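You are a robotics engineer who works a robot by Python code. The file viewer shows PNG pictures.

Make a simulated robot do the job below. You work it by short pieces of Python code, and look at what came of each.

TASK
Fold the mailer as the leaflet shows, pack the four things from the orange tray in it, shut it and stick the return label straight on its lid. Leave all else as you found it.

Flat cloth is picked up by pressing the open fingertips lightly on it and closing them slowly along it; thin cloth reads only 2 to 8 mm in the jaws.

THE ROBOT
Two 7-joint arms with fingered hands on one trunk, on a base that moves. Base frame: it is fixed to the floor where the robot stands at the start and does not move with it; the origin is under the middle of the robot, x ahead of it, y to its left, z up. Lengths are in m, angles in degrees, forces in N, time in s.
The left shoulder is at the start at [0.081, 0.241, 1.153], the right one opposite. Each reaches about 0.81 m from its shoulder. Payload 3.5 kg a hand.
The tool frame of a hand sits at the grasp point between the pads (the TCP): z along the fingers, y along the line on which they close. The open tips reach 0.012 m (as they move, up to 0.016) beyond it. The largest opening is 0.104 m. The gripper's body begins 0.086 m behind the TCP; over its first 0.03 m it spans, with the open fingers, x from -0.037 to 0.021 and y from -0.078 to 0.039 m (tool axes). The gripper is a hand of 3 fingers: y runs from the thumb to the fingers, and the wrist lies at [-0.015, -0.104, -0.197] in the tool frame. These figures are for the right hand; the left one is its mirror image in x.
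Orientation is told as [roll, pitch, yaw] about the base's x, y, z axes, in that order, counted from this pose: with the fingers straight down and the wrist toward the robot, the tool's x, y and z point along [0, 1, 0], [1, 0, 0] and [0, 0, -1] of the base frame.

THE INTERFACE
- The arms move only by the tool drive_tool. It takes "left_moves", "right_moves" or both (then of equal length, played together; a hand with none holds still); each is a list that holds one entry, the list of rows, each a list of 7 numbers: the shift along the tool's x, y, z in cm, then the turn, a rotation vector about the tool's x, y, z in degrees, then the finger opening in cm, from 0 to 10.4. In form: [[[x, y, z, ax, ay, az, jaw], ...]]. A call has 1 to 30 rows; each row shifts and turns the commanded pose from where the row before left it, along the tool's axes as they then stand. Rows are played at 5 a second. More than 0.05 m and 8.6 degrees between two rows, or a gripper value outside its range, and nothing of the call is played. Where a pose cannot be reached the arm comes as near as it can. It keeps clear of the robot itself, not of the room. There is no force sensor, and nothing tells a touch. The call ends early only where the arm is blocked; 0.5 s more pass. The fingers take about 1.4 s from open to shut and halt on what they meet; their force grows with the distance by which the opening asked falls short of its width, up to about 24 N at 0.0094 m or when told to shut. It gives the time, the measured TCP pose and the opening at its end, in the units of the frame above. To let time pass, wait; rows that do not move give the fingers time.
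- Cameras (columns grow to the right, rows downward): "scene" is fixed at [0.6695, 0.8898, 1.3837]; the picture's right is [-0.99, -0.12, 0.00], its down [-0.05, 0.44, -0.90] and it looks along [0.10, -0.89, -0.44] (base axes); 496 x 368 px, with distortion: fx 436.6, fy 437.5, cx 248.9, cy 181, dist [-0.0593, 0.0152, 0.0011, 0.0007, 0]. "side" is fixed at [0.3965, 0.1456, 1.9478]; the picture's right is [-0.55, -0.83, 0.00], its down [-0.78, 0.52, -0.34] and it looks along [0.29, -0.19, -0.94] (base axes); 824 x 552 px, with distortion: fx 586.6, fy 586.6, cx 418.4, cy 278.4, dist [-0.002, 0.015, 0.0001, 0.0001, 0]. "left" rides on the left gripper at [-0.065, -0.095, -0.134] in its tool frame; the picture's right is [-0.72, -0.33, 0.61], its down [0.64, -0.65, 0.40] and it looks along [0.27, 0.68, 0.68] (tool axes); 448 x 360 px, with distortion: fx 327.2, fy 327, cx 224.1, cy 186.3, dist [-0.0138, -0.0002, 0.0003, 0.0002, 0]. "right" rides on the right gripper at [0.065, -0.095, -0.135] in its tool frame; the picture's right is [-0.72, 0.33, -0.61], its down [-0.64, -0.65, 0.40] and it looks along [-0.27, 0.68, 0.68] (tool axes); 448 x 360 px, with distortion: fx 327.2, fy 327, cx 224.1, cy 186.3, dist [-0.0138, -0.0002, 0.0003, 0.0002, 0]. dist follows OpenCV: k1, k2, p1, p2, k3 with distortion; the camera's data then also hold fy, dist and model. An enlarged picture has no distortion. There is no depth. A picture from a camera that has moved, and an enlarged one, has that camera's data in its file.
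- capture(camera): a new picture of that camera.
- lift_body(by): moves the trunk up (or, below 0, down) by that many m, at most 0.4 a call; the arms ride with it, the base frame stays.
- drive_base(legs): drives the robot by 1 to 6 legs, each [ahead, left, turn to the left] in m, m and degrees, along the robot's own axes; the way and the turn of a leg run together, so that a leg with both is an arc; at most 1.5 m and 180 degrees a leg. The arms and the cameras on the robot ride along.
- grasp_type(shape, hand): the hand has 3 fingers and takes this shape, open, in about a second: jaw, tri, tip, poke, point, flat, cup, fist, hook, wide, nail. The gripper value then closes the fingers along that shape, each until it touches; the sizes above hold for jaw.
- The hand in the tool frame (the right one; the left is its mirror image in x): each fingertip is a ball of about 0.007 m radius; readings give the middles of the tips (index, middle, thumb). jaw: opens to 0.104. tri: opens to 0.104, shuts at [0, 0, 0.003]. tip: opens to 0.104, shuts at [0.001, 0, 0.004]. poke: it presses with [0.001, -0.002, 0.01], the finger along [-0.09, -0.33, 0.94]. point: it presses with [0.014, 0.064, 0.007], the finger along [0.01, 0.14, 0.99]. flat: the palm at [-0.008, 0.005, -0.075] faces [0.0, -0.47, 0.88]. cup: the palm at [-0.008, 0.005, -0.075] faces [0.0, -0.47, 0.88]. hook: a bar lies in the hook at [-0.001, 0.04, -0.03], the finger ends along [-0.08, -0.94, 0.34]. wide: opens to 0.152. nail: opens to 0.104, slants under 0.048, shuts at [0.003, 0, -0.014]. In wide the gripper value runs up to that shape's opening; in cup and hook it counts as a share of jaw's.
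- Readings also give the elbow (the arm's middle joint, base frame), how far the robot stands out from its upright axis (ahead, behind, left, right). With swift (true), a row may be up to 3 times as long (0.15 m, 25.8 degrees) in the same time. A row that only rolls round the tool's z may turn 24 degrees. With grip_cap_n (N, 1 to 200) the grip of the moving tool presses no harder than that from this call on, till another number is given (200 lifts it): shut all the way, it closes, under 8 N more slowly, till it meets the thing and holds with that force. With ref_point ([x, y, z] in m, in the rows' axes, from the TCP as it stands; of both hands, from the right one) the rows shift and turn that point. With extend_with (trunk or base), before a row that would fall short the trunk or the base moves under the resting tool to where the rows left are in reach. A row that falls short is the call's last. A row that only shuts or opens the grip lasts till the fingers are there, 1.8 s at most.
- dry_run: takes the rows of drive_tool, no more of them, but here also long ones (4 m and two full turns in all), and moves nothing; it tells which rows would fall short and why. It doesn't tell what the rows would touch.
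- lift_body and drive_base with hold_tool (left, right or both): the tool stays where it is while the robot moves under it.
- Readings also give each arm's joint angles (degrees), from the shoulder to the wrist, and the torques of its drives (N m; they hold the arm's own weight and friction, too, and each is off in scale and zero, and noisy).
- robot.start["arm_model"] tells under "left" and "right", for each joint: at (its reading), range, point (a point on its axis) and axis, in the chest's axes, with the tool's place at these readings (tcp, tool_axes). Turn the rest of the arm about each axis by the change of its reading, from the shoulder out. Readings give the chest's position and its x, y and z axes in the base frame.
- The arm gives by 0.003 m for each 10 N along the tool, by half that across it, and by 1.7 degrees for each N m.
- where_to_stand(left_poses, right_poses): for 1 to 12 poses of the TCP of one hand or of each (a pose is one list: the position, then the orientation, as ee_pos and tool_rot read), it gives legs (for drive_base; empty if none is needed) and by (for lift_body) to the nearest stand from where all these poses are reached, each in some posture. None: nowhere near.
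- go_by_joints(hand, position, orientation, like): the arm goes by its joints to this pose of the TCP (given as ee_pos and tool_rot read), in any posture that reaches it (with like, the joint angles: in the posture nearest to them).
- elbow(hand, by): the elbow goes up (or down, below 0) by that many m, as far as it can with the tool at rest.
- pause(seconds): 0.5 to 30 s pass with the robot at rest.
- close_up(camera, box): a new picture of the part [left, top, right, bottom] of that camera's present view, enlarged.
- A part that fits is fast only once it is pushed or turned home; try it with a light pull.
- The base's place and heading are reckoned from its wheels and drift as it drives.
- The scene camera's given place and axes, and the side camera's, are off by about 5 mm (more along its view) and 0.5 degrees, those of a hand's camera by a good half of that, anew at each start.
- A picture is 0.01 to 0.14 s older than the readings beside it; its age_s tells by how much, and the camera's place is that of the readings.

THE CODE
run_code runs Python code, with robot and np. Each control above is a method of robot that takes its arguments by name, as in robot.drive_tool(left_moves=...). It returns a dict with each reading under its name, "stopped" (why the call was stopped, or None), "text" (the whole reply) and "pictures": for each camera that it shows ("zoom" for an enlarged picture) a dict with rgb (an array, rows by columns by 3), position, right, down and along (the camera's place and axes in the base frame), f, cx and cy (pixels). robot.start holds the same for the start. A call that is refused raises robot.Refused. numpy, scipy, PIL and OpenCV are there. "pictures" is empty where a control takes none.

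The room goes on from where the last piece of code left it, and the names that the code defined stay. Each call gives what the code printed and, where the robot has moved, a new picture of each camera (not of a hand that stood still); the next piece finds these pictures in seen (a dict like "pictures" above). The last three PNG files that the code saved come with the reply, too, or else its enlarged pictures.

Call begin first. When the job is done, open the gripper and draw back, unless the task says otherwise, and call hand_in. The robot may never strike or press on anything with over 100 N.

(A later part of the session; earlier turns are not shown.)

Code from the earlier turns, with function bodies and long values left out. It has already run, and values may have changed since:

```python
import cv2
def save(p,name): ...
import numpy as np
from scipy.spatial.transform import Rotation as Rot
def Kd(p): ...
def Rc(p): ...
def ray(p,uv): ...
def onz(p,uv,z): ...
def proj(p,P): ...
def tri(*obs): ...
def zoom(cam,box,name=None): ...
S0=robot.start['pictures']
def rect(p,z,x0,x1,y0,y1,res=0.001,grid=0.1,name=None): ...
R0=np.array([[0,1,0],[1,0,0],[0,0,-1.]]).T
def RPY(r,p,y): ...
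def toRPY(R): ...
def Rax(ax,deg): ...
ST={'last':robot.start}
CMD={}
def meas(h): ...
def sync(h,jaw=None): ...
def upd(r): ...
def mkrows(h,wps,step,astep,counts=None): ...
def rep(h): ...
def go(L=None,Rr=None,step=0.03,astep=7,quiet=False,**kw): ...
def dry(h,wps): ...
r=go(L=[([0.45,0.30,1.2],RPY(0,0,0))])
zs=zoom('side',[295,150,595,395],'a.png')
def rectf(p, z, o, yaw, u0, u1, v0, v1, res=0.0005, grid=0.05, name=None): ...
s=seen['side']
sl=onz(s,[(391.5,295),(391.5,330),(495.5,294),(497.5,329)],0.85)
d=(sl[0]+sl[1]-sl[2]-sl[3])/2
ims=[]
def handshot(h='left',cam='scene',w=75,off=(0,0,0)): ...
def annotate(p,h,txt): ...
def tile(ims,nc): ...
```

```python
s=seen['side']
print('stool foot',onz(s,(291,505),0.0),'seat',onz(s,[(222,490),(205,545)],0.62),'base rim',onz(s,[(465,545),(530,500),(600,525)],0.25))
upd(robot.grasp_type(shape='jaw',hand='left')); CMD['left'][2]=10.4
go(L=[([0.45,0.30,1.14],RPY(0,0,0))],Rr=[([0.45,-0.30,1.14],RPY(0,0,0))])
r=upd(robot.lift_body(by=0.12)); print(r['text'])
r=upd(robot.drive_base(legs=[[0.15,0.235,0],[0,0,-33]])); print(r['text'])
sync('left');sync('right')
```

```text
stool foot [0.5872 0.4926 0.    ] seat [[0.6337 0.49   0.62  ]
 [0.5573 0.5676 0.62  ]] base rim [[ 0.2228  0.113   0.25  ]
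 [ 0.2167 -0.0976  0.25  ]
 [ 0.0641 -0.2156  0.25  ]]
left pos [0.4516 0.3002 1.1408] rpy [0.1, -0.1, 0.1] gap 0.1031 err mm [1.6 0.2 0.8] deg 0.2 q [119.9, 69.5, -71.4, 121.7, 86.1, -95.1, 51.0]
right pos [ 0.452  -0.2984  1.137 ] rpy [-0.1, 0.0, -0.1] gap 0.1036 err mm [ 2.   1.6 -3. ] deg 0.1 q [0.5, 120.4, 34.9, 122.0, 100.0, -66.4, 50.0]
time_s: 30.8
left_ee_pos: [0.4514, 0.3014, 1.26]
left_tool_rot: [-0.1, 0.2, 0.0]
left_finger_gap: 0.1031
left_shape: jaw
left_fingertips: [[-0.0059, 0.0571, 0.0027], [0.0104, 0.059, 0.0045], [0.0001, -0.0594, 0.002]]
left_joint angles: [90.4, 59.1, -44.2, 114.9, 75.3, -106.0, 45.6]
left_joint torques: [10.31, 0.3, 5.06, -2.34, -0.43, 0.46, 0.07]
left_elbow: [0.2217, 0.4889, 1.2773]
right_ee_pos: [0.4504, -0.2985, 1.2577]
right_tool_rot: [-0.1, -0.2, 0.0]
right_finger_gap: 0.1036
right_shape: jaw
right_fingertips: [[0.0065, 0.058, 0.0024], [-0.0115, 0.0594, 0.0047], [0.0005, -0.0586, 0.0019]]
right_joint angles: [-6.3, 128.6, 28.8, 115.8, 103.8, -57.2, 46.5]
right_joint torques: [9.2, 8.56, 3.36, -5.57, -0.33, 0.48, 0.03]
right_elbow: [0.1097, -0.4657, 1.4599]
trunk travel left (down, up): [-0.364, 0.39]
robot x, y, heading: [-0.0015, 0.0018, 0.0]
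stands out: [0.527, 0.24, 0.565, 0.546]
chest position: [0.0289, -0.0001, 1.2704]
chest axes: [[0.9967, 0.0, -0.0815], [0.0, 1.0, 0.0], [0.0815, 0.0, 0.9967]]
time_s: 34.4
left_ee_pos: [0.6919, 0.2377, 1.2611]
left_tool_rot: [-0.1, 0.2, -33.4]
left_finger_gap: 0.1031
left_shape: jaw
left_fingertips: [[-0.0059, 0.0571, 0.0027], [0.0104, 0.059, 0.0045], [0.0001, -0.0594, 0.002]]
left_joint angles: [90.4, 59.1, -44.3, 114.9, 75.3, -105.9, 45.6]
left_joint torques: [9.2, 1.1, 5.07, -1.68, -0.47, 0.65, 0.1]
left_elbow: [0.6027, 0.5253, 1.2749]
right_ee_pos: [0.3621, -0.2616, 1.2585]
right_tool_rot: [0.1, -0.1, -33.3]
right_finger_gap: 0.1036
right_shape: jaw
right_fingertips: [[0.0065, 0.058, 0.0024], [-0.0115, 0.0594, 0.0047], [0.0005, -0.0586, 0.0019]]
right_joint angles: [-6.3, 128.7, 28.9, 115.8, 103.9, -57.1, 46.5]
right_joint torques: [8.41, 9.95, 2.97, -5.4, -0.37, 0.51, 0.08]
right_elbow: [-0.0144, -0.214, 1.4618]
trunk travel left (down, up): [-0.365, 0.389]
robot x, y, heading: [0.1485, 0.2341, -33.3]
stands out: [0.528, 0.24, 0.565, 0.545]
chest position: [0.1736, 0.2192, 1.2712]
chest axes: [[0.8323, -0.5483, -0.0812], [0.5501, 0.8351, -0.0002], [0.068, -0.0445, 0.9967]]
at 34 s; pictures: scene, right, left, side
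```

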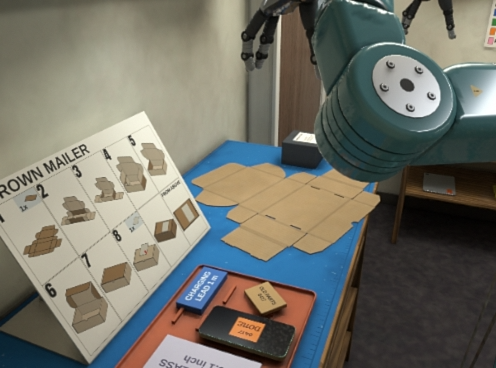

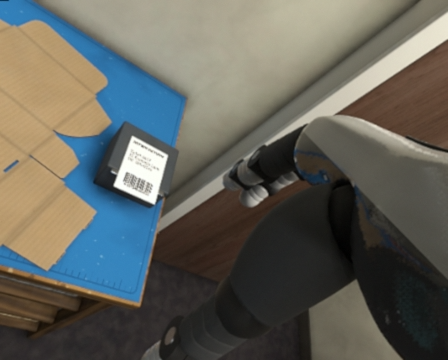

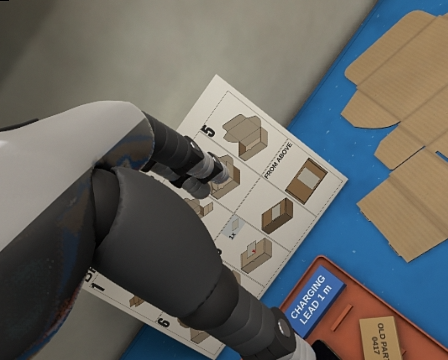

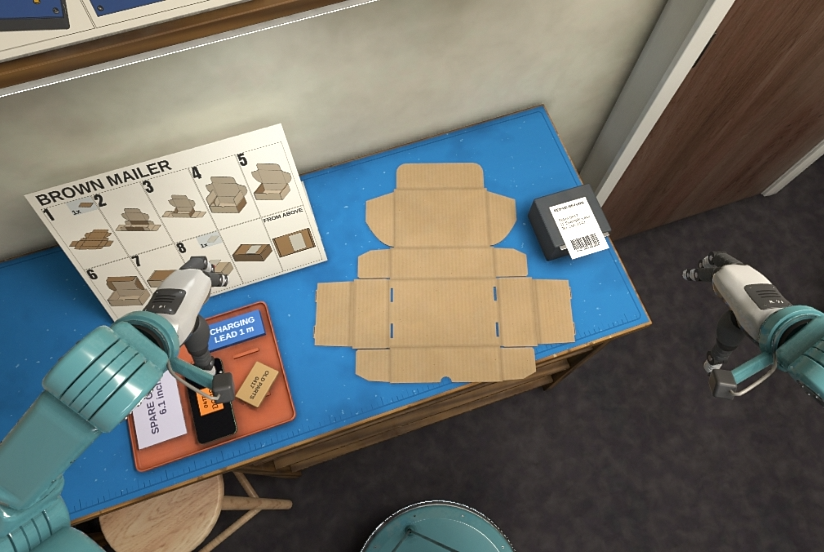

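```python
B={'o':np.array([0.647,-0.0802,0.85]),'yaw':-32.93}
def RB(): return Rax([0,0,1],B['yaw'])
def W(u,v=None,w=None):
    q=np.array(u if v is None else [u,v,w],float); return B['o']+q@RB().T
def toB(P): return (np.array(P)-B['o'])@RB()
def O(r=0,p=0,y=0): return RB()@RPY(r,p,y)
def shape(h,s):
    upd(robot.grasp_type(shape=s,hand=h)); CMD[h][2]=10.4 if s!='wide' else 15.2
def tips(h):
    P,R=meas(h); return P+np.array(ST['last'][h+'_fingertips'])@R.T
def at(P,R,off,jaw=None): return (np.array(P)-R@np.array(off),R,jaw)
shape('left','point'); shape('right','point')
print(ST['last']['left_fingertips'],ST['last']['right_fingertips'])
PT={h:np.array(ST['last'][h+'_fingertips'][0]) for h in('left','right')}
cal=[]; ims=[]
def calshot(h):
    T=tips(h)[0]; e={'T':T}
    for cam,w in(('side',46),('scene',31)):
        uv=proj(S0[cam],T)[0]; asp=824/552 if cam=='side' else 496/368
        z=zoom(cam,[uv[0]-w*asp,uv[1]-w,uv[0]+w*asp,uv[1]+w]); e[cam]=z
        c=proj(z,T)[0]; M=np.array([[2,0,120-2*c[0]],[0,2,120-2*c[1]]]); im=cv2.warpAffine(z['rgb'],M,(240,240),flags=cv2.INTER_CUBIC)
        cv2.drawMarker(im,(120,120),(255,0,0),cv2.MARKER_CROSS,8,1); cv2.putText(im,'%d %s'%(len(cal),cam),(3,15),0,0.5,(255,255,0),1); ims.append(im); e[cam+'c']=c
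    cal.append(e)
for P in [(0.0,0.2,0.05),(0.15,0.05,0.05),(-0.1,0.0,0.05),(0,0.05,0.2)]:
    go(L=[at(W(P),O(0,-20,-20),PT['left'])]); upd(robot.pause(seconds=0.5)); calshot('left')
go(L=[(W(-0.2,0.2,0.3),O(0,0,0))])
for P in [(0.0,-0.05,0.2),(-0.05,-0.2,0.05),(0.15,-0.05,0.05),(-0.1,0.0,0.05)]:
    go(Rr=[at(W(P),O(0,-20,20),PT['right'])]); upd(robot.pause(seconds=0.5)); calshot('right')
save(tile(ims,4),'a.png')
```

```text
[[-0.014, 0.0629, 0.0002], [0.009, -0.0076, -0.0579], [-0.0174, 0.0313, -0.0267]] [[0.014, 0.0684, -0.0021], [-0.0101, -0.0077, -0.0526], [0.0186, 0.0356, -0.0278]]
left pos [0.7298 0.1431 0.8765] rpy [0.1, -19.9, -53.0] gap 0.0 err mm [-1.4 -0.2 -2.2] deg 0.1 q [35.6, 53.0, -57.8, 99.1, 15.9, -27.8, 47.4]
left pos [ 0.7778 -0.064   0.8789] rpy [0.0, -20.1, -52.9] gap 0.0 err mm [2.2 0.1 0.2] deg 0.1 q [59.1, 14.7, -67.4, 50.3, 27.3, -23.4, 33.9]
left pos [0.5414 0.0307 0.8787] rpy [-0.1, -20.2, -52.9] gap 0.0 err mm [2.8 0.9 0. ] deg 0.2 q [26.9, 29.5, -63.8, 114.6, -12.8, -59.9, 58.0]
left pos [0.6514 0.0162 1.0284] rpy [-0.1, -20.1, -52.9] gap 0.0 err mm [ 1.7 -1.2 -0.3] deg 0.1 q [50.1, 34.3, -53.7, 115.2, 20.1, -67.4, 45.1]
left pos [0.588  0.1946 1.1489] rpy [-0.1, -0.3, -32.9] gap 0.0 err mm [ 0.1 -1.8 -1.1] deg 0.3 q [74.5, 53.4, -47.3, 141.8, 63.9, -108.4, 72.1]
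right pos [ 0.5407 -0.1354  1.0396] rpy [0.2, -18.7, -14.1] gap 0.096 err mm [-14.  -13.8  15. ] deg 1.7 q [-66.3, 146.8, 51.3, 117.2, 22.2, -48.4, 104.3]
right pos [ 0.4324 -0.212   0.9199] rpy [0.2, -18.6, -14.1] gap 0.096 err mm [ 1.2  8.3 45.3] deg 1.8 q [-66.0, 146.5, 15.2, 118.1, -23.8, -49.4, 146.8]
right pos [ 0.4356 -0.2129  0.9203] rpy [0.2, -18.6, -14.2] gap 0.096 err mm [-245.    -9.8   45.7] deg 1.9 q [-66.0, 146.9, 15.6, 117.6, -23.1, -49.0, 146.8]
right pos [ 0.3947 -0.1762  0.9217] rpy [0.2, -18.6, -14.2] gap 0.096 err mm [-103.3 -150.9   47.1] deg 1.9 q [-66.0, 146.5, 12.7, 128.7, -23.5, -60.0, 144.0]
at 62 s; pictures: scene, right, left, side, a.png
```

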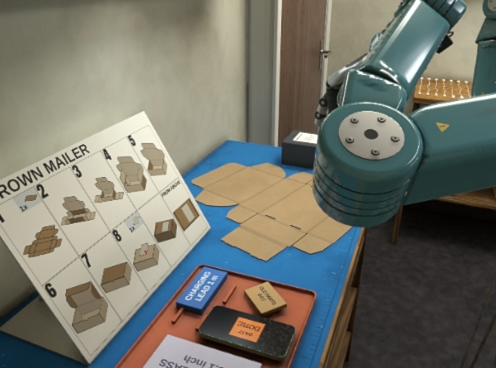

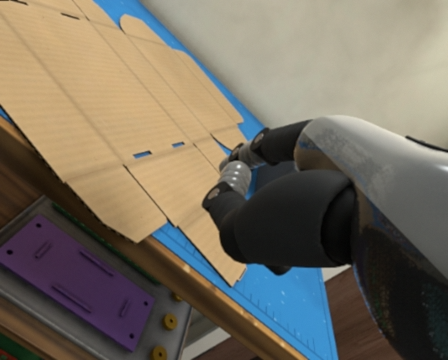

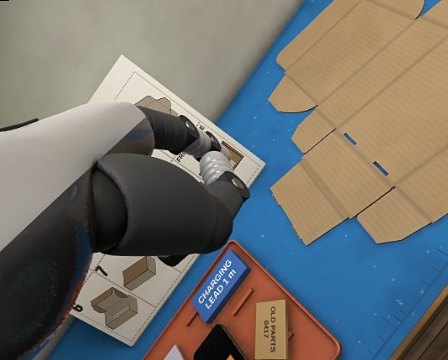

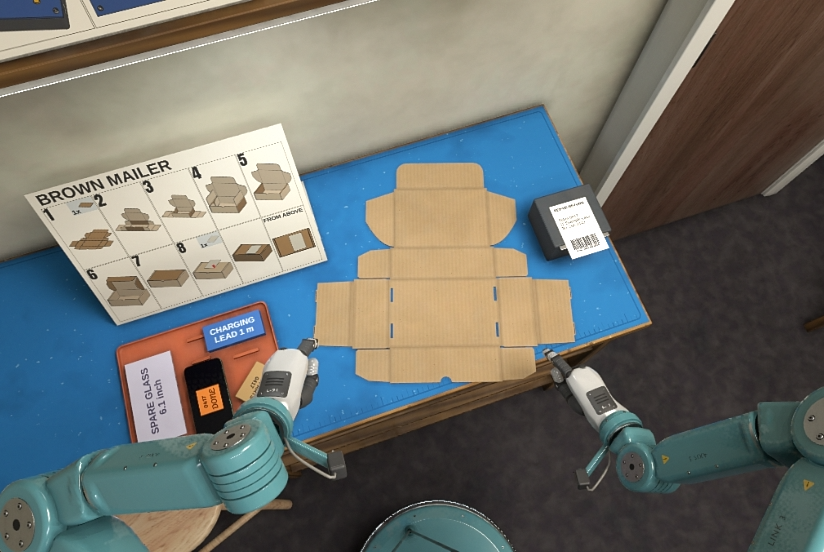

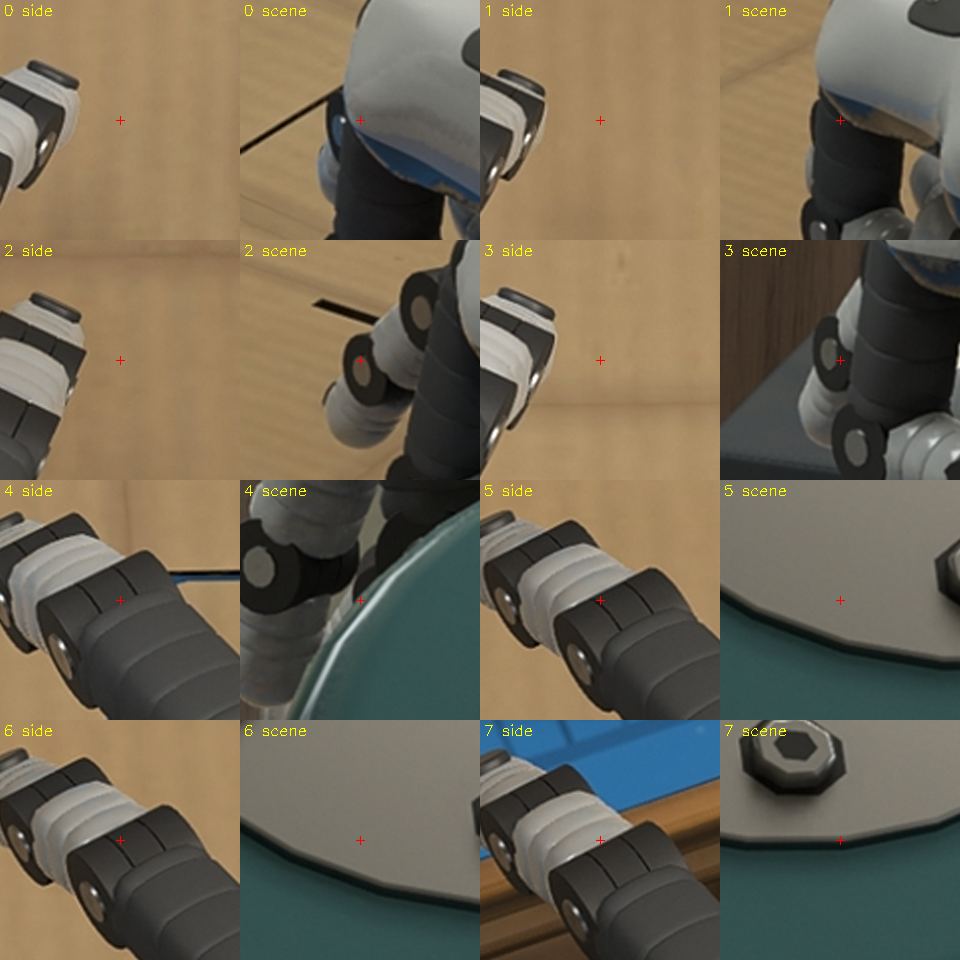

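```python
print(ST['last']['text'])
AM=robot.start['arm_model']
def fk(h,q,full=False):
    m=AM[h]; R=np.eye(3); t=np.zeros(3); pts=[]; axs=[]
    for i in range(7):
        a=np.array(m['axis'][i]); p=np.array(m['point'][i]); pts.append(R@p+t); axs.append(R@a)
        Ri=Rax(a,q[i]-m['at'][i]); t=R@(p-Ri@p)+t; R=R@Ri
    C=np.array(ST['last']['chest axes']).T; c=np.array(ST['last']['chest position'])
    P=C@(R@np.array(m['tcp'])+t)+c; Rt=C@R@np.array(m['tool_axes']).T
    if full: return P,Rt,np.array(pts)@C.T+c,np.array(axs)@C.T
    return P,Rt
for h in('left','right'):
    P,R,pts,_=fk(h,ST['last'][h+'_joint angles'],True); print(P,toRPY(R),meas(h)[0]); print(pts)
r=go(Rr=[(meas('right')[0]+[0,0,0.02],meas('right')[1])]) if sync('right') is None else None
print(r['text'])
```

```text
time_s: 61.5
left_ee_pos: [0.5877, 0.1968, 1.1484]
left_tool_rot: [-0.1, -0.2, -32.9]
left_finger_gap: 0.0
left_shape: point
left_fingertips: [[-0.014, 0.0629, 0.0002], [0.009, -0.0076, -0.0579], [-0.018, 0.0298, -0.0273]]
left_joint angles: [75.5, 53.8, -47.7, 141.7, 64.6, -108.1, 72.2]
left_joint torques: [9.15, 1.88, 4.75, -1.87, -0.67, 0.35, 0.09]
left_elbow: [0.6091, 0.4948, 1.2227]
right_ee_pos: [0.3946, -0.1762, 0.9217]
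right_tool_rot: [0.2, -18.6, -14.1]
right_finger_gap: 0.096
right_shape: point
right_fingertips: [[0.0135, 0.0612, -0.0003], [-0.0105, -0.0069, -0.058], [0.0185, 0.0312, -0.0271]]
right_joint angles: [-66.0, 146.4, 12.7, 128.7, -23.5, -59.9, 144.0]
right_joint torques: [13.53, 1.46, 1.95, 1.08, -0.51, -0.76, 0.12]
right_elbow: [0.1743, -0.2673, 1.3237]
trunk travel left (down, up): [-0.365, 0.389]
robot x, y, heading: [0.1485, 0.2341, -33.3]
stands out: [0.494, 0.24, 0.544, 0.474]
chest position: [0.1739, 0.218, 1.2686]
chest axes: [[0.832, -0.5486, -0.0828], [0.5504, 0.8349, 0.0], [0.0691, -0.0456, 0.9966]]
[0.5882 0.1959 1.149 ] [ -0.0866  -0.4293 -32.9357] [0.5877 0.1968 1.1484]
[[0.286  0.3519 1.2669]
 [0.3229 0.4078 1.2669]
 [0.4052 0.441  1.2493]
 [0.6092 0.4956 1.2209]
 [0.5941 0.4145 1.2651]
 [0.5078 0.2664 1.3455]
 [0.5358 0.2482 1.3018]]
[ 0.3946 -0.1756  0.922 ] [  0.1998 -18.6184 -14.2225] [ 0.3946 -0.1762  0.9217]
[[ 0.095   0.0622  1.2669]
 [ 0.0582  0.0062  1.2669]
 [ 0.09   -0.0748  1.2918]
 [ 0.1777 -0.2662  1.3245]
 [ 0.2067 -0.2441  1.2383]
 [ 0.2338 -0.1511  1.0756]
 [ 0.2778 -0.1621  1.0445]]
right pos [ 0.3939 -0.1744  0.9413] rpy [0.2, -18.7, -14.1] gap 0.096 err mm [-0.7  1.8 -0.4] deg 0.1 q [-62.6, 143.4, 13.8, 131.3, -21.3, -57.7, 140.1]
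time_s: 62.6
left_ee_pos: [0.5881, 0.1974, 1.1484]
left_tool_rot: [0.0, -0.2, -32.9]
left_finger_gap: 0.0
left_shape: point
left_fingertips: [[-0.014, 0.0629, 0.0002], [0.009, -0.0076, -0.0579], [-0.018, 0.0298, -0.0273]]
left_joint angles: [75.1, 53.7, -47.7, 141.7, 64.4, -108.2, 72.1]
left_joint torques: [9.08, 2.14, 4.88, -1.73, -0.65, 0.34, 0.11]
left_elbow: [0.6091, 0.4948, 1.2227]
right_ee_pos: [0.3939, -0.1744, 0.9413]
right_tool_rot: [0.2, -18.7, -14.1]
right_finger_gap: 0.096
right_shape: point
right_fingertips: [[0.0135, 0.0612, -0.0003], [-0.0105, -0.0069, -0.058], [0.0185, 0.0312, -0.0271]]
right_joint angles: [-62.6, 143.4, 13.8, 131.3, -21.3, -57.7, 140.1]
right_joint torques: [12.88, 3.61, 2.2, 1.17, -0.57, -0.81, 0.07]
right_elbow: [0.1605, -0.2675, 1.3393]
right joints allow a turn about the tool's z of: [10.0, -50.0]
trunk travel left (down, up): [-0.365, 0.389]
robot x, y, heading: [0.1484, 0.2341, -33.3]
stands out: [0.493, 0.24, 0.544, 0.488]
chest position: [0.1735, 0.2184, 1.2691]
chest axes: [[0.8321, -0.5486, -0.0816], [0.5504, 0.8349, 0.0], [0.0681, -0.0449, 0.9967]]
at 63 s; pictures: scene, right, side
```

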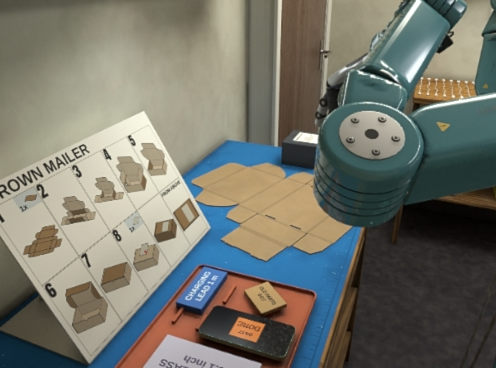

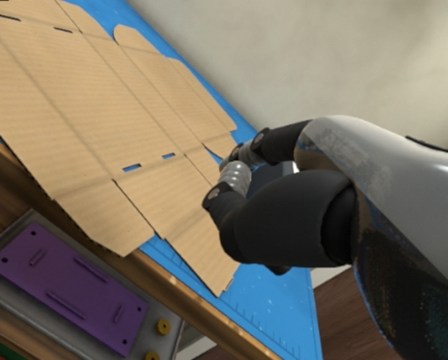

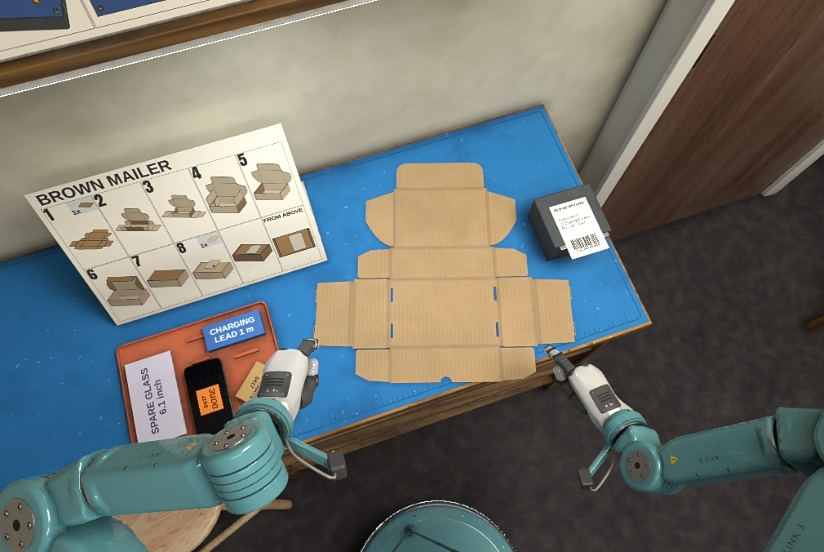

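```python
from scipy.optimize import least_squares
LIM=np.array(AM['left']['range'])
def ik(h,P,R,q0=None,wq=1e-4,qref=None):
    q0=np.array(ST['last'][h+'_joint angles'] if q0 is None else q0,float); qref=q0 if qref is None else np.array(qref,float)
    def f(q):
        p,r=fk(h,q); return np.r_[(p-P),0.2*Rot.from_matrix(r@R.T).as_rotvec(),wq*np.radians(q-qref)*10]
    s=least_squares(f,np.clip(q0,LIM[:,0]+2.1,LIM[:,1]-2.1),bounds=(LIM[:,0]+2,LIM[:,1]-2),x_scale=50)
    return s.x.round(1),round(float(np.linalg.norm(s.fun[:6])),4)
class Short(Exception): pass
def go(L=None,Rr=None,step=0.03,astep=7,quiet=False,tol=0.012,**kw):
    Wp={h:w for h,w in(('left',L),('right',Rr)) if w is not None}
    M={h:mkrows(h,w,step,astep) for h,w in Wp.items()}
    if len(Wp)==2:
        if len(L)==len(Rr):
            cs=[max(a,b) for a,b in zip(M['left'][1],M['right'][1])]
            M={h:mkrows(h,w,step,astep,cs) for h,w in Wp.items()}
        else:
            n=max(len(m[0]) for m in M.values())
            for h,m in M.items():
                while len(m[0])<n: m[0].append([0,0,0,0,0,0,m[0][-1][6]]); m[2].append(m[2][-1])
    n=len(list(M.values())[0][0])
    for i in range(0,n,30):
        r=upd(robot.drive_tool(**{h+'_moves':[M[h][0][i:i+30]] for h in Wp},**kw))
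        for h in Wp: CMD[h]=list(M[h][2][min(i+30,n)-1])
        extra=[l for l in r['text'].split('\n') if not l.startswith(('time_s','left_','right_','trunk travel','robot x','stands out','chest ','left joints allow','right joints allow'))]
        if extra: print('NOTE',extra)
        bad=[h for h in Wp if np.linalg.norm(meas(h)[0]-CMD[h][0])>tol or Rot.from_matrix(meas(h)[1]@CMD[h][1].T).magnitude()>0.1]
        if r['stopped'] or bad:
            print('STOPPED',r['stopped'],bad)
            for h in Wp: rep(h); sync(h)
            raise Short()
    if not quiet:
        for h in Wp: rep(h)
    return r
def rep(h):
    r=ST['last']; p,R=meas(h)
    print(h,'B',toB(p),'rpyB',toRPY(RB().T@R).round(1),'gap',r[h+'_finger_gap'],'errB mm',((p-CMD[h][0])@RB()*1000).round(1),'deg %.1f'%np.degrees(Rot.from_matrix(R@CMD[h][1].T).magnitude()),'q',np.round(r[h+'_joint angles']).astype(int))
def byj(h,P,R,like=None):
    kw={} if like is None else {'like':[float(x) for x in like]}
    r=upd(robot.go_by_joints(hand=h,position=[float(x) for x in P],orientation=[float(x) for x in toRPY(R)],**kw)); 
    if r['stopped']: print(r['stopped'])
    CMD[h][0]=np.array(P); CMD[h][1]=R; rep(h); sync(h); return r
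go(Rr=[(W(-0.15,-0.25,0.25),O(0,-15,10))])
q,e=ik('right',W(-0.12,-0.2,0.25),O(0,-15,10),q0=[50,40,-50,115,20,-67,45]); print(q,e)
byj('right',W(-0.12,-0.2,0.25),O(0,-15,10),like=q)
```

```text
right B [-0.149  -0.2475  0.2505] rpyB [  0.3 -14.8   9.8] gap 0.096 errB mm [1.  2.5 0.5] deg 0.4 q [-23 133  13 140  24 -39 112]
[ 52.3  51.  -42.9 135.2  35.8 -85.1  52. ] 0.0
right B [-0.1195 -0.2008  0.2488] rpyB [  0.1 -14.8   9.8] gap 0.096 errB mm [ 0.5 -0.8 -1.2] deg 0.3 q [ 54  52 -44 135  36 -85  53]
at 68 s; pictures: scene, right, side
```

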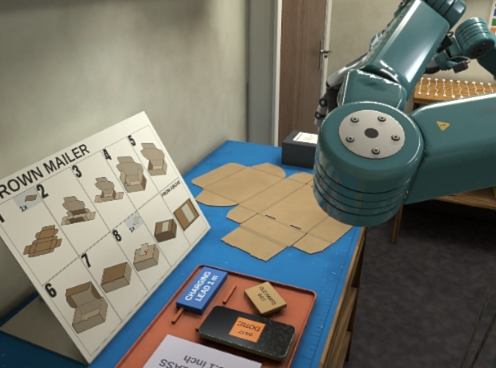

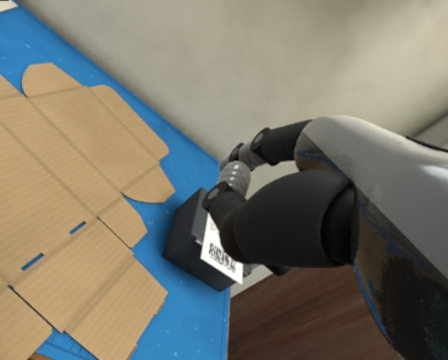

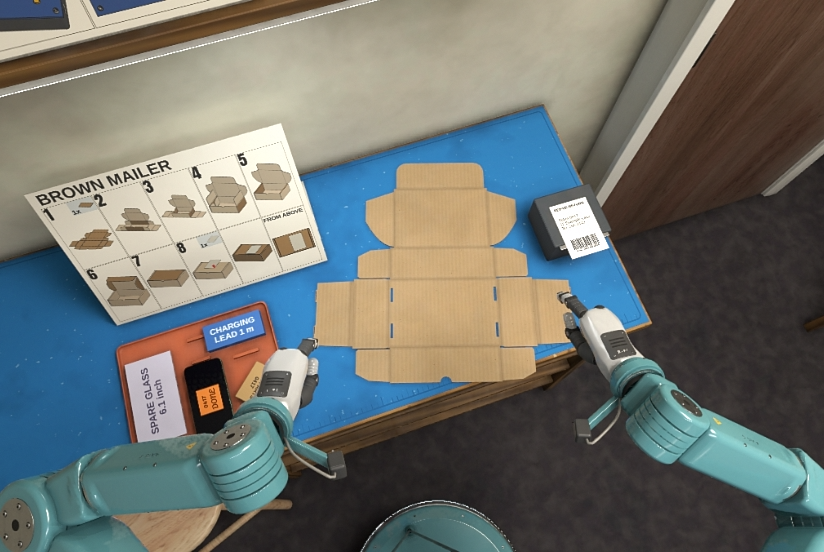

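```python
go(L=[(W(-0.17,0.25,0.12),O(0,-45,-10))])
r=upd(robot.elbow(hand='left',by=-0.15)); sync('left'); rep('left'); print(r['left_elbow'])
cal=[]; ims=[]
PT={h:np.array(ST['last'][h+'_fingertips'][0]) for h in('left','right')}
for P in [(0.0,-0.05,0.25),(0.0,-0.2,0.1),(0.18,-0.05,0.08),(0.1,0.1,0.08),(-0.05,0.0,0.08),(0.15,0.0,0.25)]:
    go(Rr=[at(W(P),O(0,-55,20),PT['right'])]); upd(robot.pause(seconds=0.5)); calshot('right'); cal[-1]['hand']=robot.capture(camera='right')['pictures']['right']; cal[-1]['R']=meas('right')[1]
save(tile(ims,4),'a.png')
```

```text
NOTE ['left hand out of reach, approached as far as the arm can: row 1 (row 1: joint 4 at its end (1 is at the shoulder); short by 0.016 m and 4.0 degrees)']
STOPPED None ['left']
left B [-0.1961  0.2028  0.2864] rpyB [ 0.1 -2.8 -0.5] gap 0.0 errB mm [-26.1 -47.2 166.4] deg 43.2 q [  73   56  -50  144   60 -104   72]
Traceback (most recent call last):
  File "code13", line 2, in <module>
    go(L=[(W(-0.17,0.25,0.12),O(0,-45,-10))])
    ~~^^^^^^^^^^^^^^^^^^^^^^^^^^^^^^^^^^^^^^^
  File "code12", line 32, in go
    raise Short()
Short
at 68 s; pictures: scene, left, side
```

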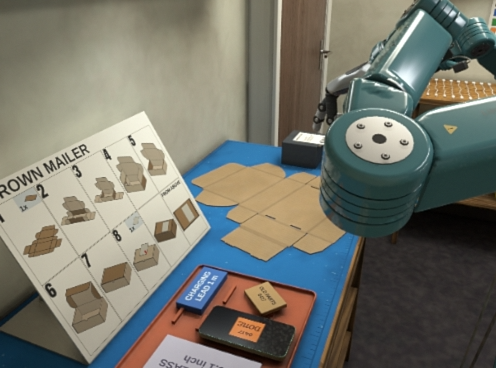

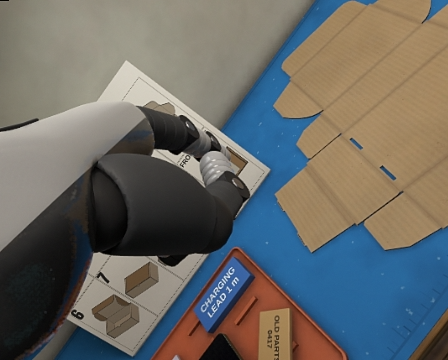

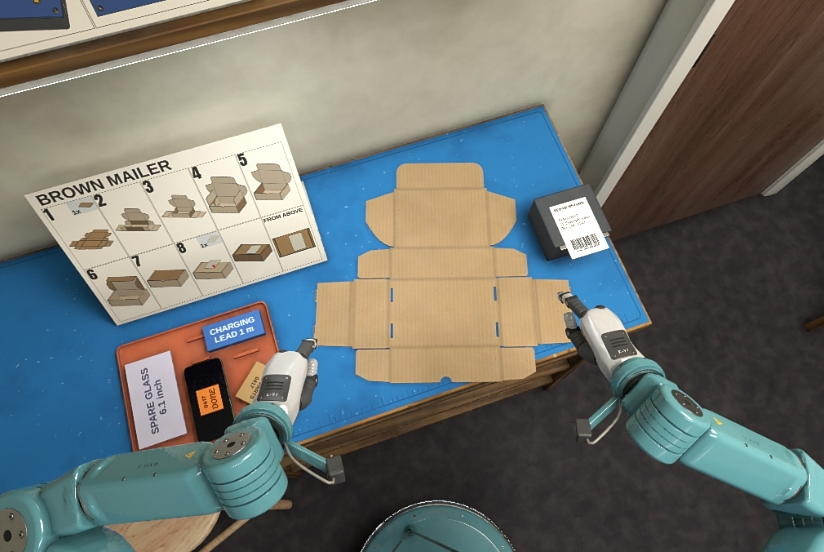

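```python
go(L=[(W(-0.17,0.22,0.14),O(0,0,0)),(W(-0.17,0.22,0.1),O(0,-20,-10))])
r=upd(robot.elbow(hand='left',by=-0.15)); sync('left'); rep('left'); print(r['left_elbow'])
cal=[]; ims=[]
PT={h:np.array(ST['last'][h+'_fingertips'][0]) for h in('left','right')}
for P in [(0.05,-0.05,0.25),(0.02,-0.15,0.12),(0.18,-0.05,0.1),(0.1,0.1,0.1),(0.0,0.0,0.1),(0.15,0.0,0.25)]:
    go(Rr=[at(W(P),O(0,-45,20),PT['right'])]); upd(robot.pause(seconds=0.5)); calshot('right'); cal[-1]['hand']=robot.capture(camera='right')['pictures']['right']; cal[-1]['R']=meas('right')[1]
save(tile(ims,4),'a.png')
```

```text
left B [-0.172   0.219   0.1006] rpyB [ -0.3 -20.   -9.8] gap 0.0 errB mm [-2.  -1.   0.6] deg 0.3 q [ 35  69 -68 137  -5 -58  79]
left B [-0.1706  0.2186  0.1019] rpyB [ -0.5 -20.  -10.3] gap 0.0 errB mm [0. 0. 0.] deg 0.0 q [ -8  34 -10 137  11 -60  25]
[0.3904, 0.5583, 1.0162]
right B [ 0.0145 -0.0748  0.2076] rpyB [ -0.2 -45.2  20.2] gap 0.096 errB mm [0.4 2.6 1.1] deg 0.3 q [ 43  28 -51 105  -9 -42  54]
right B [-0.017  -0.1768  0.0786] rpyB [ -0.2 -45.2  20.2] gap 0.096 errB mm [-1.2  0.6  2.1] deg 0.3 q [ 20  34 -36  96 -27 -14  63]
right B [ 0.1434 -0.0779  0.0601] rpyB [ -0.2 -45.2  20.2] gap 0.096 errB mm [-0.8 -0.5  3.6] deg 0.3 q [ 51  -6 -14  27 -38  12  42]
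right B [0.0626 0.0731 0.0576] rpyB [ -0.2 -45.1  20.1] gap 0.096 errB mm [-1.5  0.5  1.1] deg 0.2 q [ 55  -3 -82  46 128  33 -66]
right B [-0.0378 -0.0257  0.0552] rpyB [ -0.2 -45.1  20.2] gap 0.096 errB mm [-2.   1.7 -1.3] deg 0.2 q [ 47  26 -85  90 134  48 -78]
right B [ 0.1123 -0.0264  0.2075] rpyB [ -0.1 -45.1  20.2] gap 0.096 errB mm [-1.9  1.   1. ] deg 0.2 q [ 82  19 -99  73 164  36 -75]
at 90 s; pictures: scene, right, left, side, a.png
```

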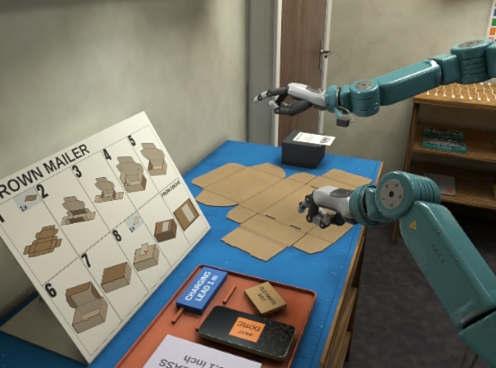

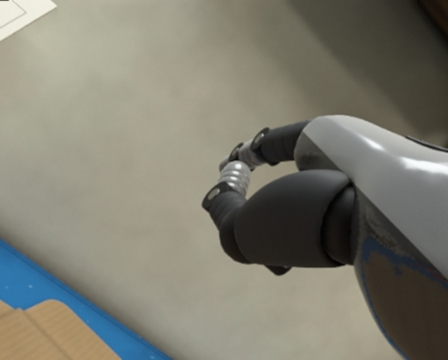

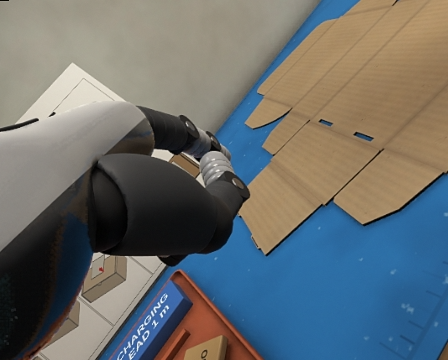

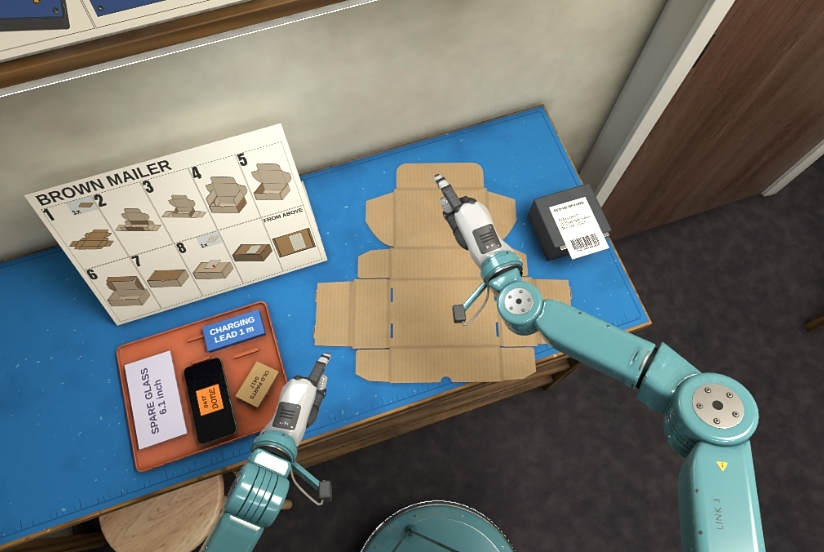

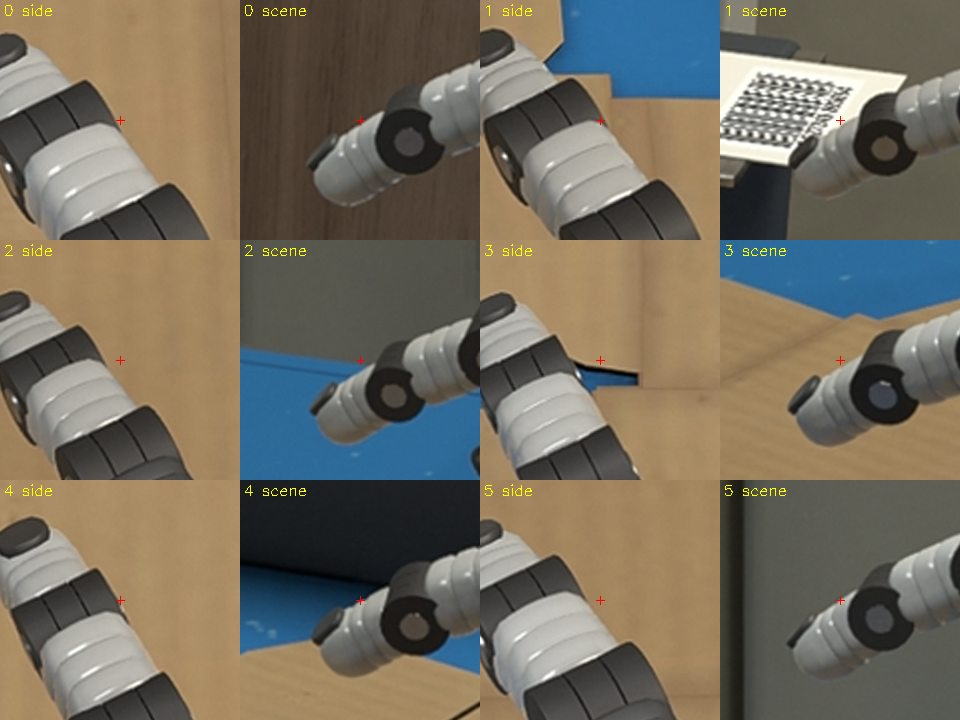

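```python
sidepx=[(22,62),(25,58),(20,78),(25,82),(34,72),(13,68)]
scenepx=[(100,178),(102,172),(101,178),(106,179),(109,168),(100,172)]
CORR={'side':np.zeros(6),'scene':np.zeros(6)}
def corr(p,cam,x=None):
    x=CORR[cam] if x is None else x; q=dict(p); R=Rot.from_rotvec(x[3:]).as_matrix()
    q['position']=np.array(p['position'])+x[:3]
    M=Rc(p); U,_,Vt=np.linalg.svd(M); M=U@Vt
    q['right'],q['down'],q['along']=M@R.T
    return q
zs0=zoom('side',[300,140,660,400]); zc0=zoom('scene',[180,115,390,270])
pairs=[((68,302),(97,294)),((63,433),(204,346)),((226,326),(213,242)),((226,402),(272,266)),((149,494),(307,329)),((341,499),(405,257)),((599,296),(363,128)),((171,128),(36,201)),((487,125),(206,115)),((154,245),(109,243)),((607,251),(354,73)),((683,228),(364,55))]
def res(x):
    r=[]
    for e,a,b in zip(cal,sidepx,scenepx):
        for cam,px,xx in(('side',a,x[:6]),('scene',b,x[6:])):
            uv=e[cam+'c']+(np.array(px)-120)/2; o,v=ray(corr(e[cam],cam,xx),uv); d=e['T']-o; r+=list((d-v[0]*(d@v[0]))/0.001)
    for a,b in pairs:
        X,er=tri((corr(zs0,'side',x[:6]),a),(corr(zc0,'scene',x[6:]),b))
        o,v=ray(corr(zs0,'side',x[:6]),a); d=X-o; r+=list((d-v[0]*(d@v[0]))/0.001)
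    r+=list(x[[0,1,2,6,7,8]]/0.008)+list(x[[3,4,5,9,10,11]]/0.01)
    return np.array(r)
s=least_squares(res,np.zeros(12),x_scale=0.01,diff_step=None); print(s.x, np.sqrt(np.mean(s.fun**2))); print(s.fun[:36].reshape(-1,6))
CORR['side'],CORR['scene']=s.x[:6],s.x[6:]
for a,b in pairs: 
    X,e=tri((corr(zs0,'side'),a),(corr(zc0,'scene'),b)); print(toB(X),e)
```

```text
[-0.0097  0.0004 -0.0034 -0.0048  0.0002 -0.0121  0.0041 -0.0006  0.0018 -0.0086 -0.002  -0.0079] 0.4277649186941862
[[ 0.0604  0.3363 -0.0973  0.0487 -0.1652  0.5995]
 [-0.9786  0.1235 -0.243   0.4653 -0.1096  0.1887]
 [ 0.0378 -0.4891  0.195   0.004  -0.3267  0.8379]
 [-0.242  -0.1258 -0.0722  0.2249 -0.2452  0.586 ]
 [-0.1821  0.4973 -0.1594  0.92    0.3868 -0.9177]
 [-0.2935 -0.1001 -0.0979 -0.1527  0.2139 -0.8451]]
[0.0562 0.2352 0.0055] [0.0005, 0.0005]
[-0.0689  0.2351  0.0034] [0.0, 0.0]
[0.0298 0.0879 0.0049] [0.0006, 0.0006]
[-0.0429  0.0884  0.0044] [0.0006, 0.0006]
[-0.1256  0.1569  0.0035] [0.0003, 0.0003]
[-0.1341 -0.0131  0.0022] [0.0004, 0.0004]
[ 0.0512 -0.2615  0.0069] [0.0002, 0.0002]
[0.2352 0.1402 0.006 ] [0.0005, 0.0005]
[ 0.2333 -0.171   0.006 ] [0.0004, 0.0004]
[0.1124 0.1557 0.0042] [0.0003, 0.0003]
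[ 0.0662 -0.2523  0.081 ] [0.0002, 0.0002]
[ 0.0892 -0.3227  0.0792] [0.0014, 0.0014]
at 90 s; pictures: 121_zoom.png, 122_zoom.png
```

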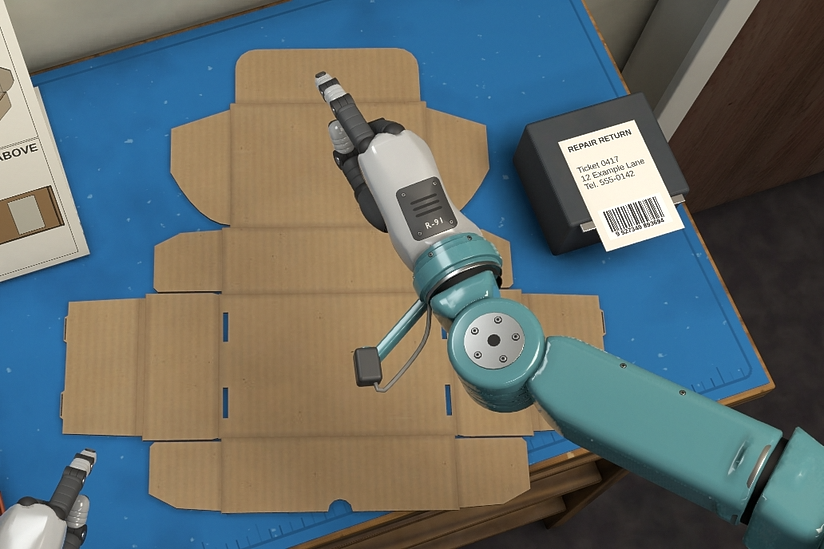

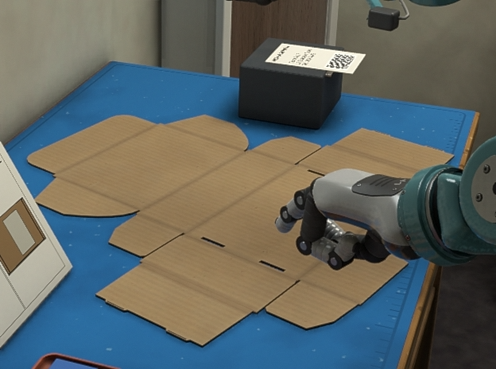

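```python
def zoom(cam,box,name=None):
    p=robot.close_up(camera=cam,box=[int(b) for b in box])['pictures']['zoom']
    if cam in CORR: p=corr(p,cam)
    if name: save(p,name)
    return p
def cap(cam):
    p=robot.capture(camera=cam)['pictures'][cam]
    return corr(p,cam) if cam in CORR else p
SIZE={'side':(824,552),'scene':(496,368),'left':(448,360),'right':(448,360)}
def look(cam,P,half,name=None):
    c=corr(S0[cam],cam) if cam in CORR else cap(cam)
    uv=proj(c,P)[0]; d=np.linalg.norm(np.array(P)-c['position']); hh=half/d*c['f']; Wd,Hh=SIZE[cam]; ww=hh*Wd/Hh
    hh=min(hh,Hh/2); ww=min(ww,Wd/2)
    x=np.clip(uv[0],ww,Wd-ww); y=np.clip(uv[1],hh,Hh-hh)
    return zoom(cam,[x-ww,y-hh,x+ww,y+hh],name)
go(Rr=[(W(-0.05,-0.15,0.25),O(0,-30,20))])
q,e=ik('right',W(-0.12,-0.28,0.25),O(0,-10,10),q0=[50,40,-50,115,20,-67,45]); print(q,e)
byj('right',W(-0.12,-0.28,0.25),O(0,-10,10),like=q)
zs=zoom('side',[295,150,595,395])
sl=onz(zs,[(292.5,324.5),(292.5,404.5),(524.5,321.5),(529,402)],0.854); print(toB(sl))
d=(sl[0]+sl[1]-sl[2]-sl[3])/2; B['o']=sl.mean(0); B['yaw']=np.degrees(np.arctan2(-d[0],d[1])); print(B,np.linalg.norm(d))
rectf(zs,0.854,B['o'],B['yaw'],-0.16,0.35,-0.28,0.28,name='a.png');
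look('left',W(-0.07,0.2,0),0.05,'b.png');
```

```text
NOTE ['right hand out of reach, approached as far as the arm can: row 1 (row 1: joint 5 at its end (1 is at the shoulder); short by 0.027 m and 2.0 degrees)']
STOPPED None ['right']
right B [ 0.1099 -0.027   0.2072] rpyB [ -0.1 -45.1  20.2] gap 0.096 errB mm [159.9 123.  -42.8] deg 15.1 q [  86   18 -105   74  164   38  -68]
Traceback (most recent call last):
  File "code16", line 17, in <module>
    go(Rr=[(W(-0.05,-0.15,0.25),O(0,-30,20))])
    ~~^^^^^^^^^^^^^^^^^^^^^^^^^^^^^^^^^^^^^^^^
  File "code12", line 32, in go
    raise Short()
Short
at 91 s; pictures: scene, side
```

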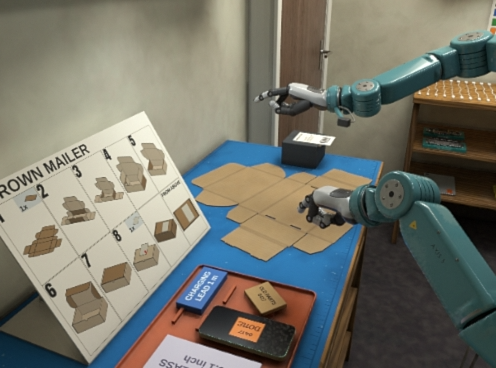

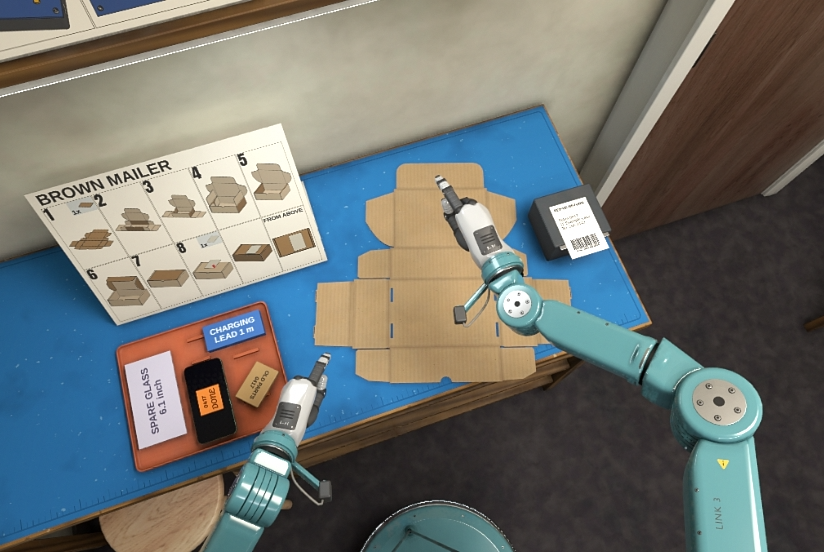

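```python
q,e=ik('right',W(-0.12,-0.28,0.25),O(0,-10,10),q0=[50,40,-50,115,20,-67,45]); print(q,e)
byj('right',W(-0.12,-0.28,0.25),O(0,-10,10),like=q)
zs=zoom('side',[295,150,595,395])
sl=onz(zs,[(292.5,324.5),(292.5,404.5),(524.5,321.5),(529,402)],0.854); print(toB(sl))
d=(sl[0]+sl[1]-sl[2]-sl[3])/2; B['o']=sl.mean(0); B['yaw']=np.degrees(np.arctan2(-d[0],d[1])); print(B,np.linalg.norm(d))
rectf(zs,0.854,B['o'],B['yaw'],-0.16,0.35,-0.28,0.28,name='a.png');
look('left',W(-0.07,0.2,0),0.05,'b.png');
```

```text
[ 51.1  66.7 -38.3 130.1  51.9 -73.5  44. ] 0.0
right B [-0.1206 -0.2794  0.2499] rpyB [ 0.  -9.8  9.8] gap 0.096 errB mm [-0.6  0.6 -0.1] deg 0.3 q [ 51  66 -38 130  52 -74  44]
[[ 0.0287  0.0881  0.004 ]
 [-0.0436  0.0885  0.004 ]
 [ 0.0273 -0.1151  0.004 ]
 [-0.0456 -0.114   0.004 ]]
{'o': array([ 0.6329, -0.0867,  0.854 ]), 'yaw': np.float64(-33.41436306122169)} 0.20288174056879227
at 94 s; pictures: scene, right, side, a.png, b.png
```

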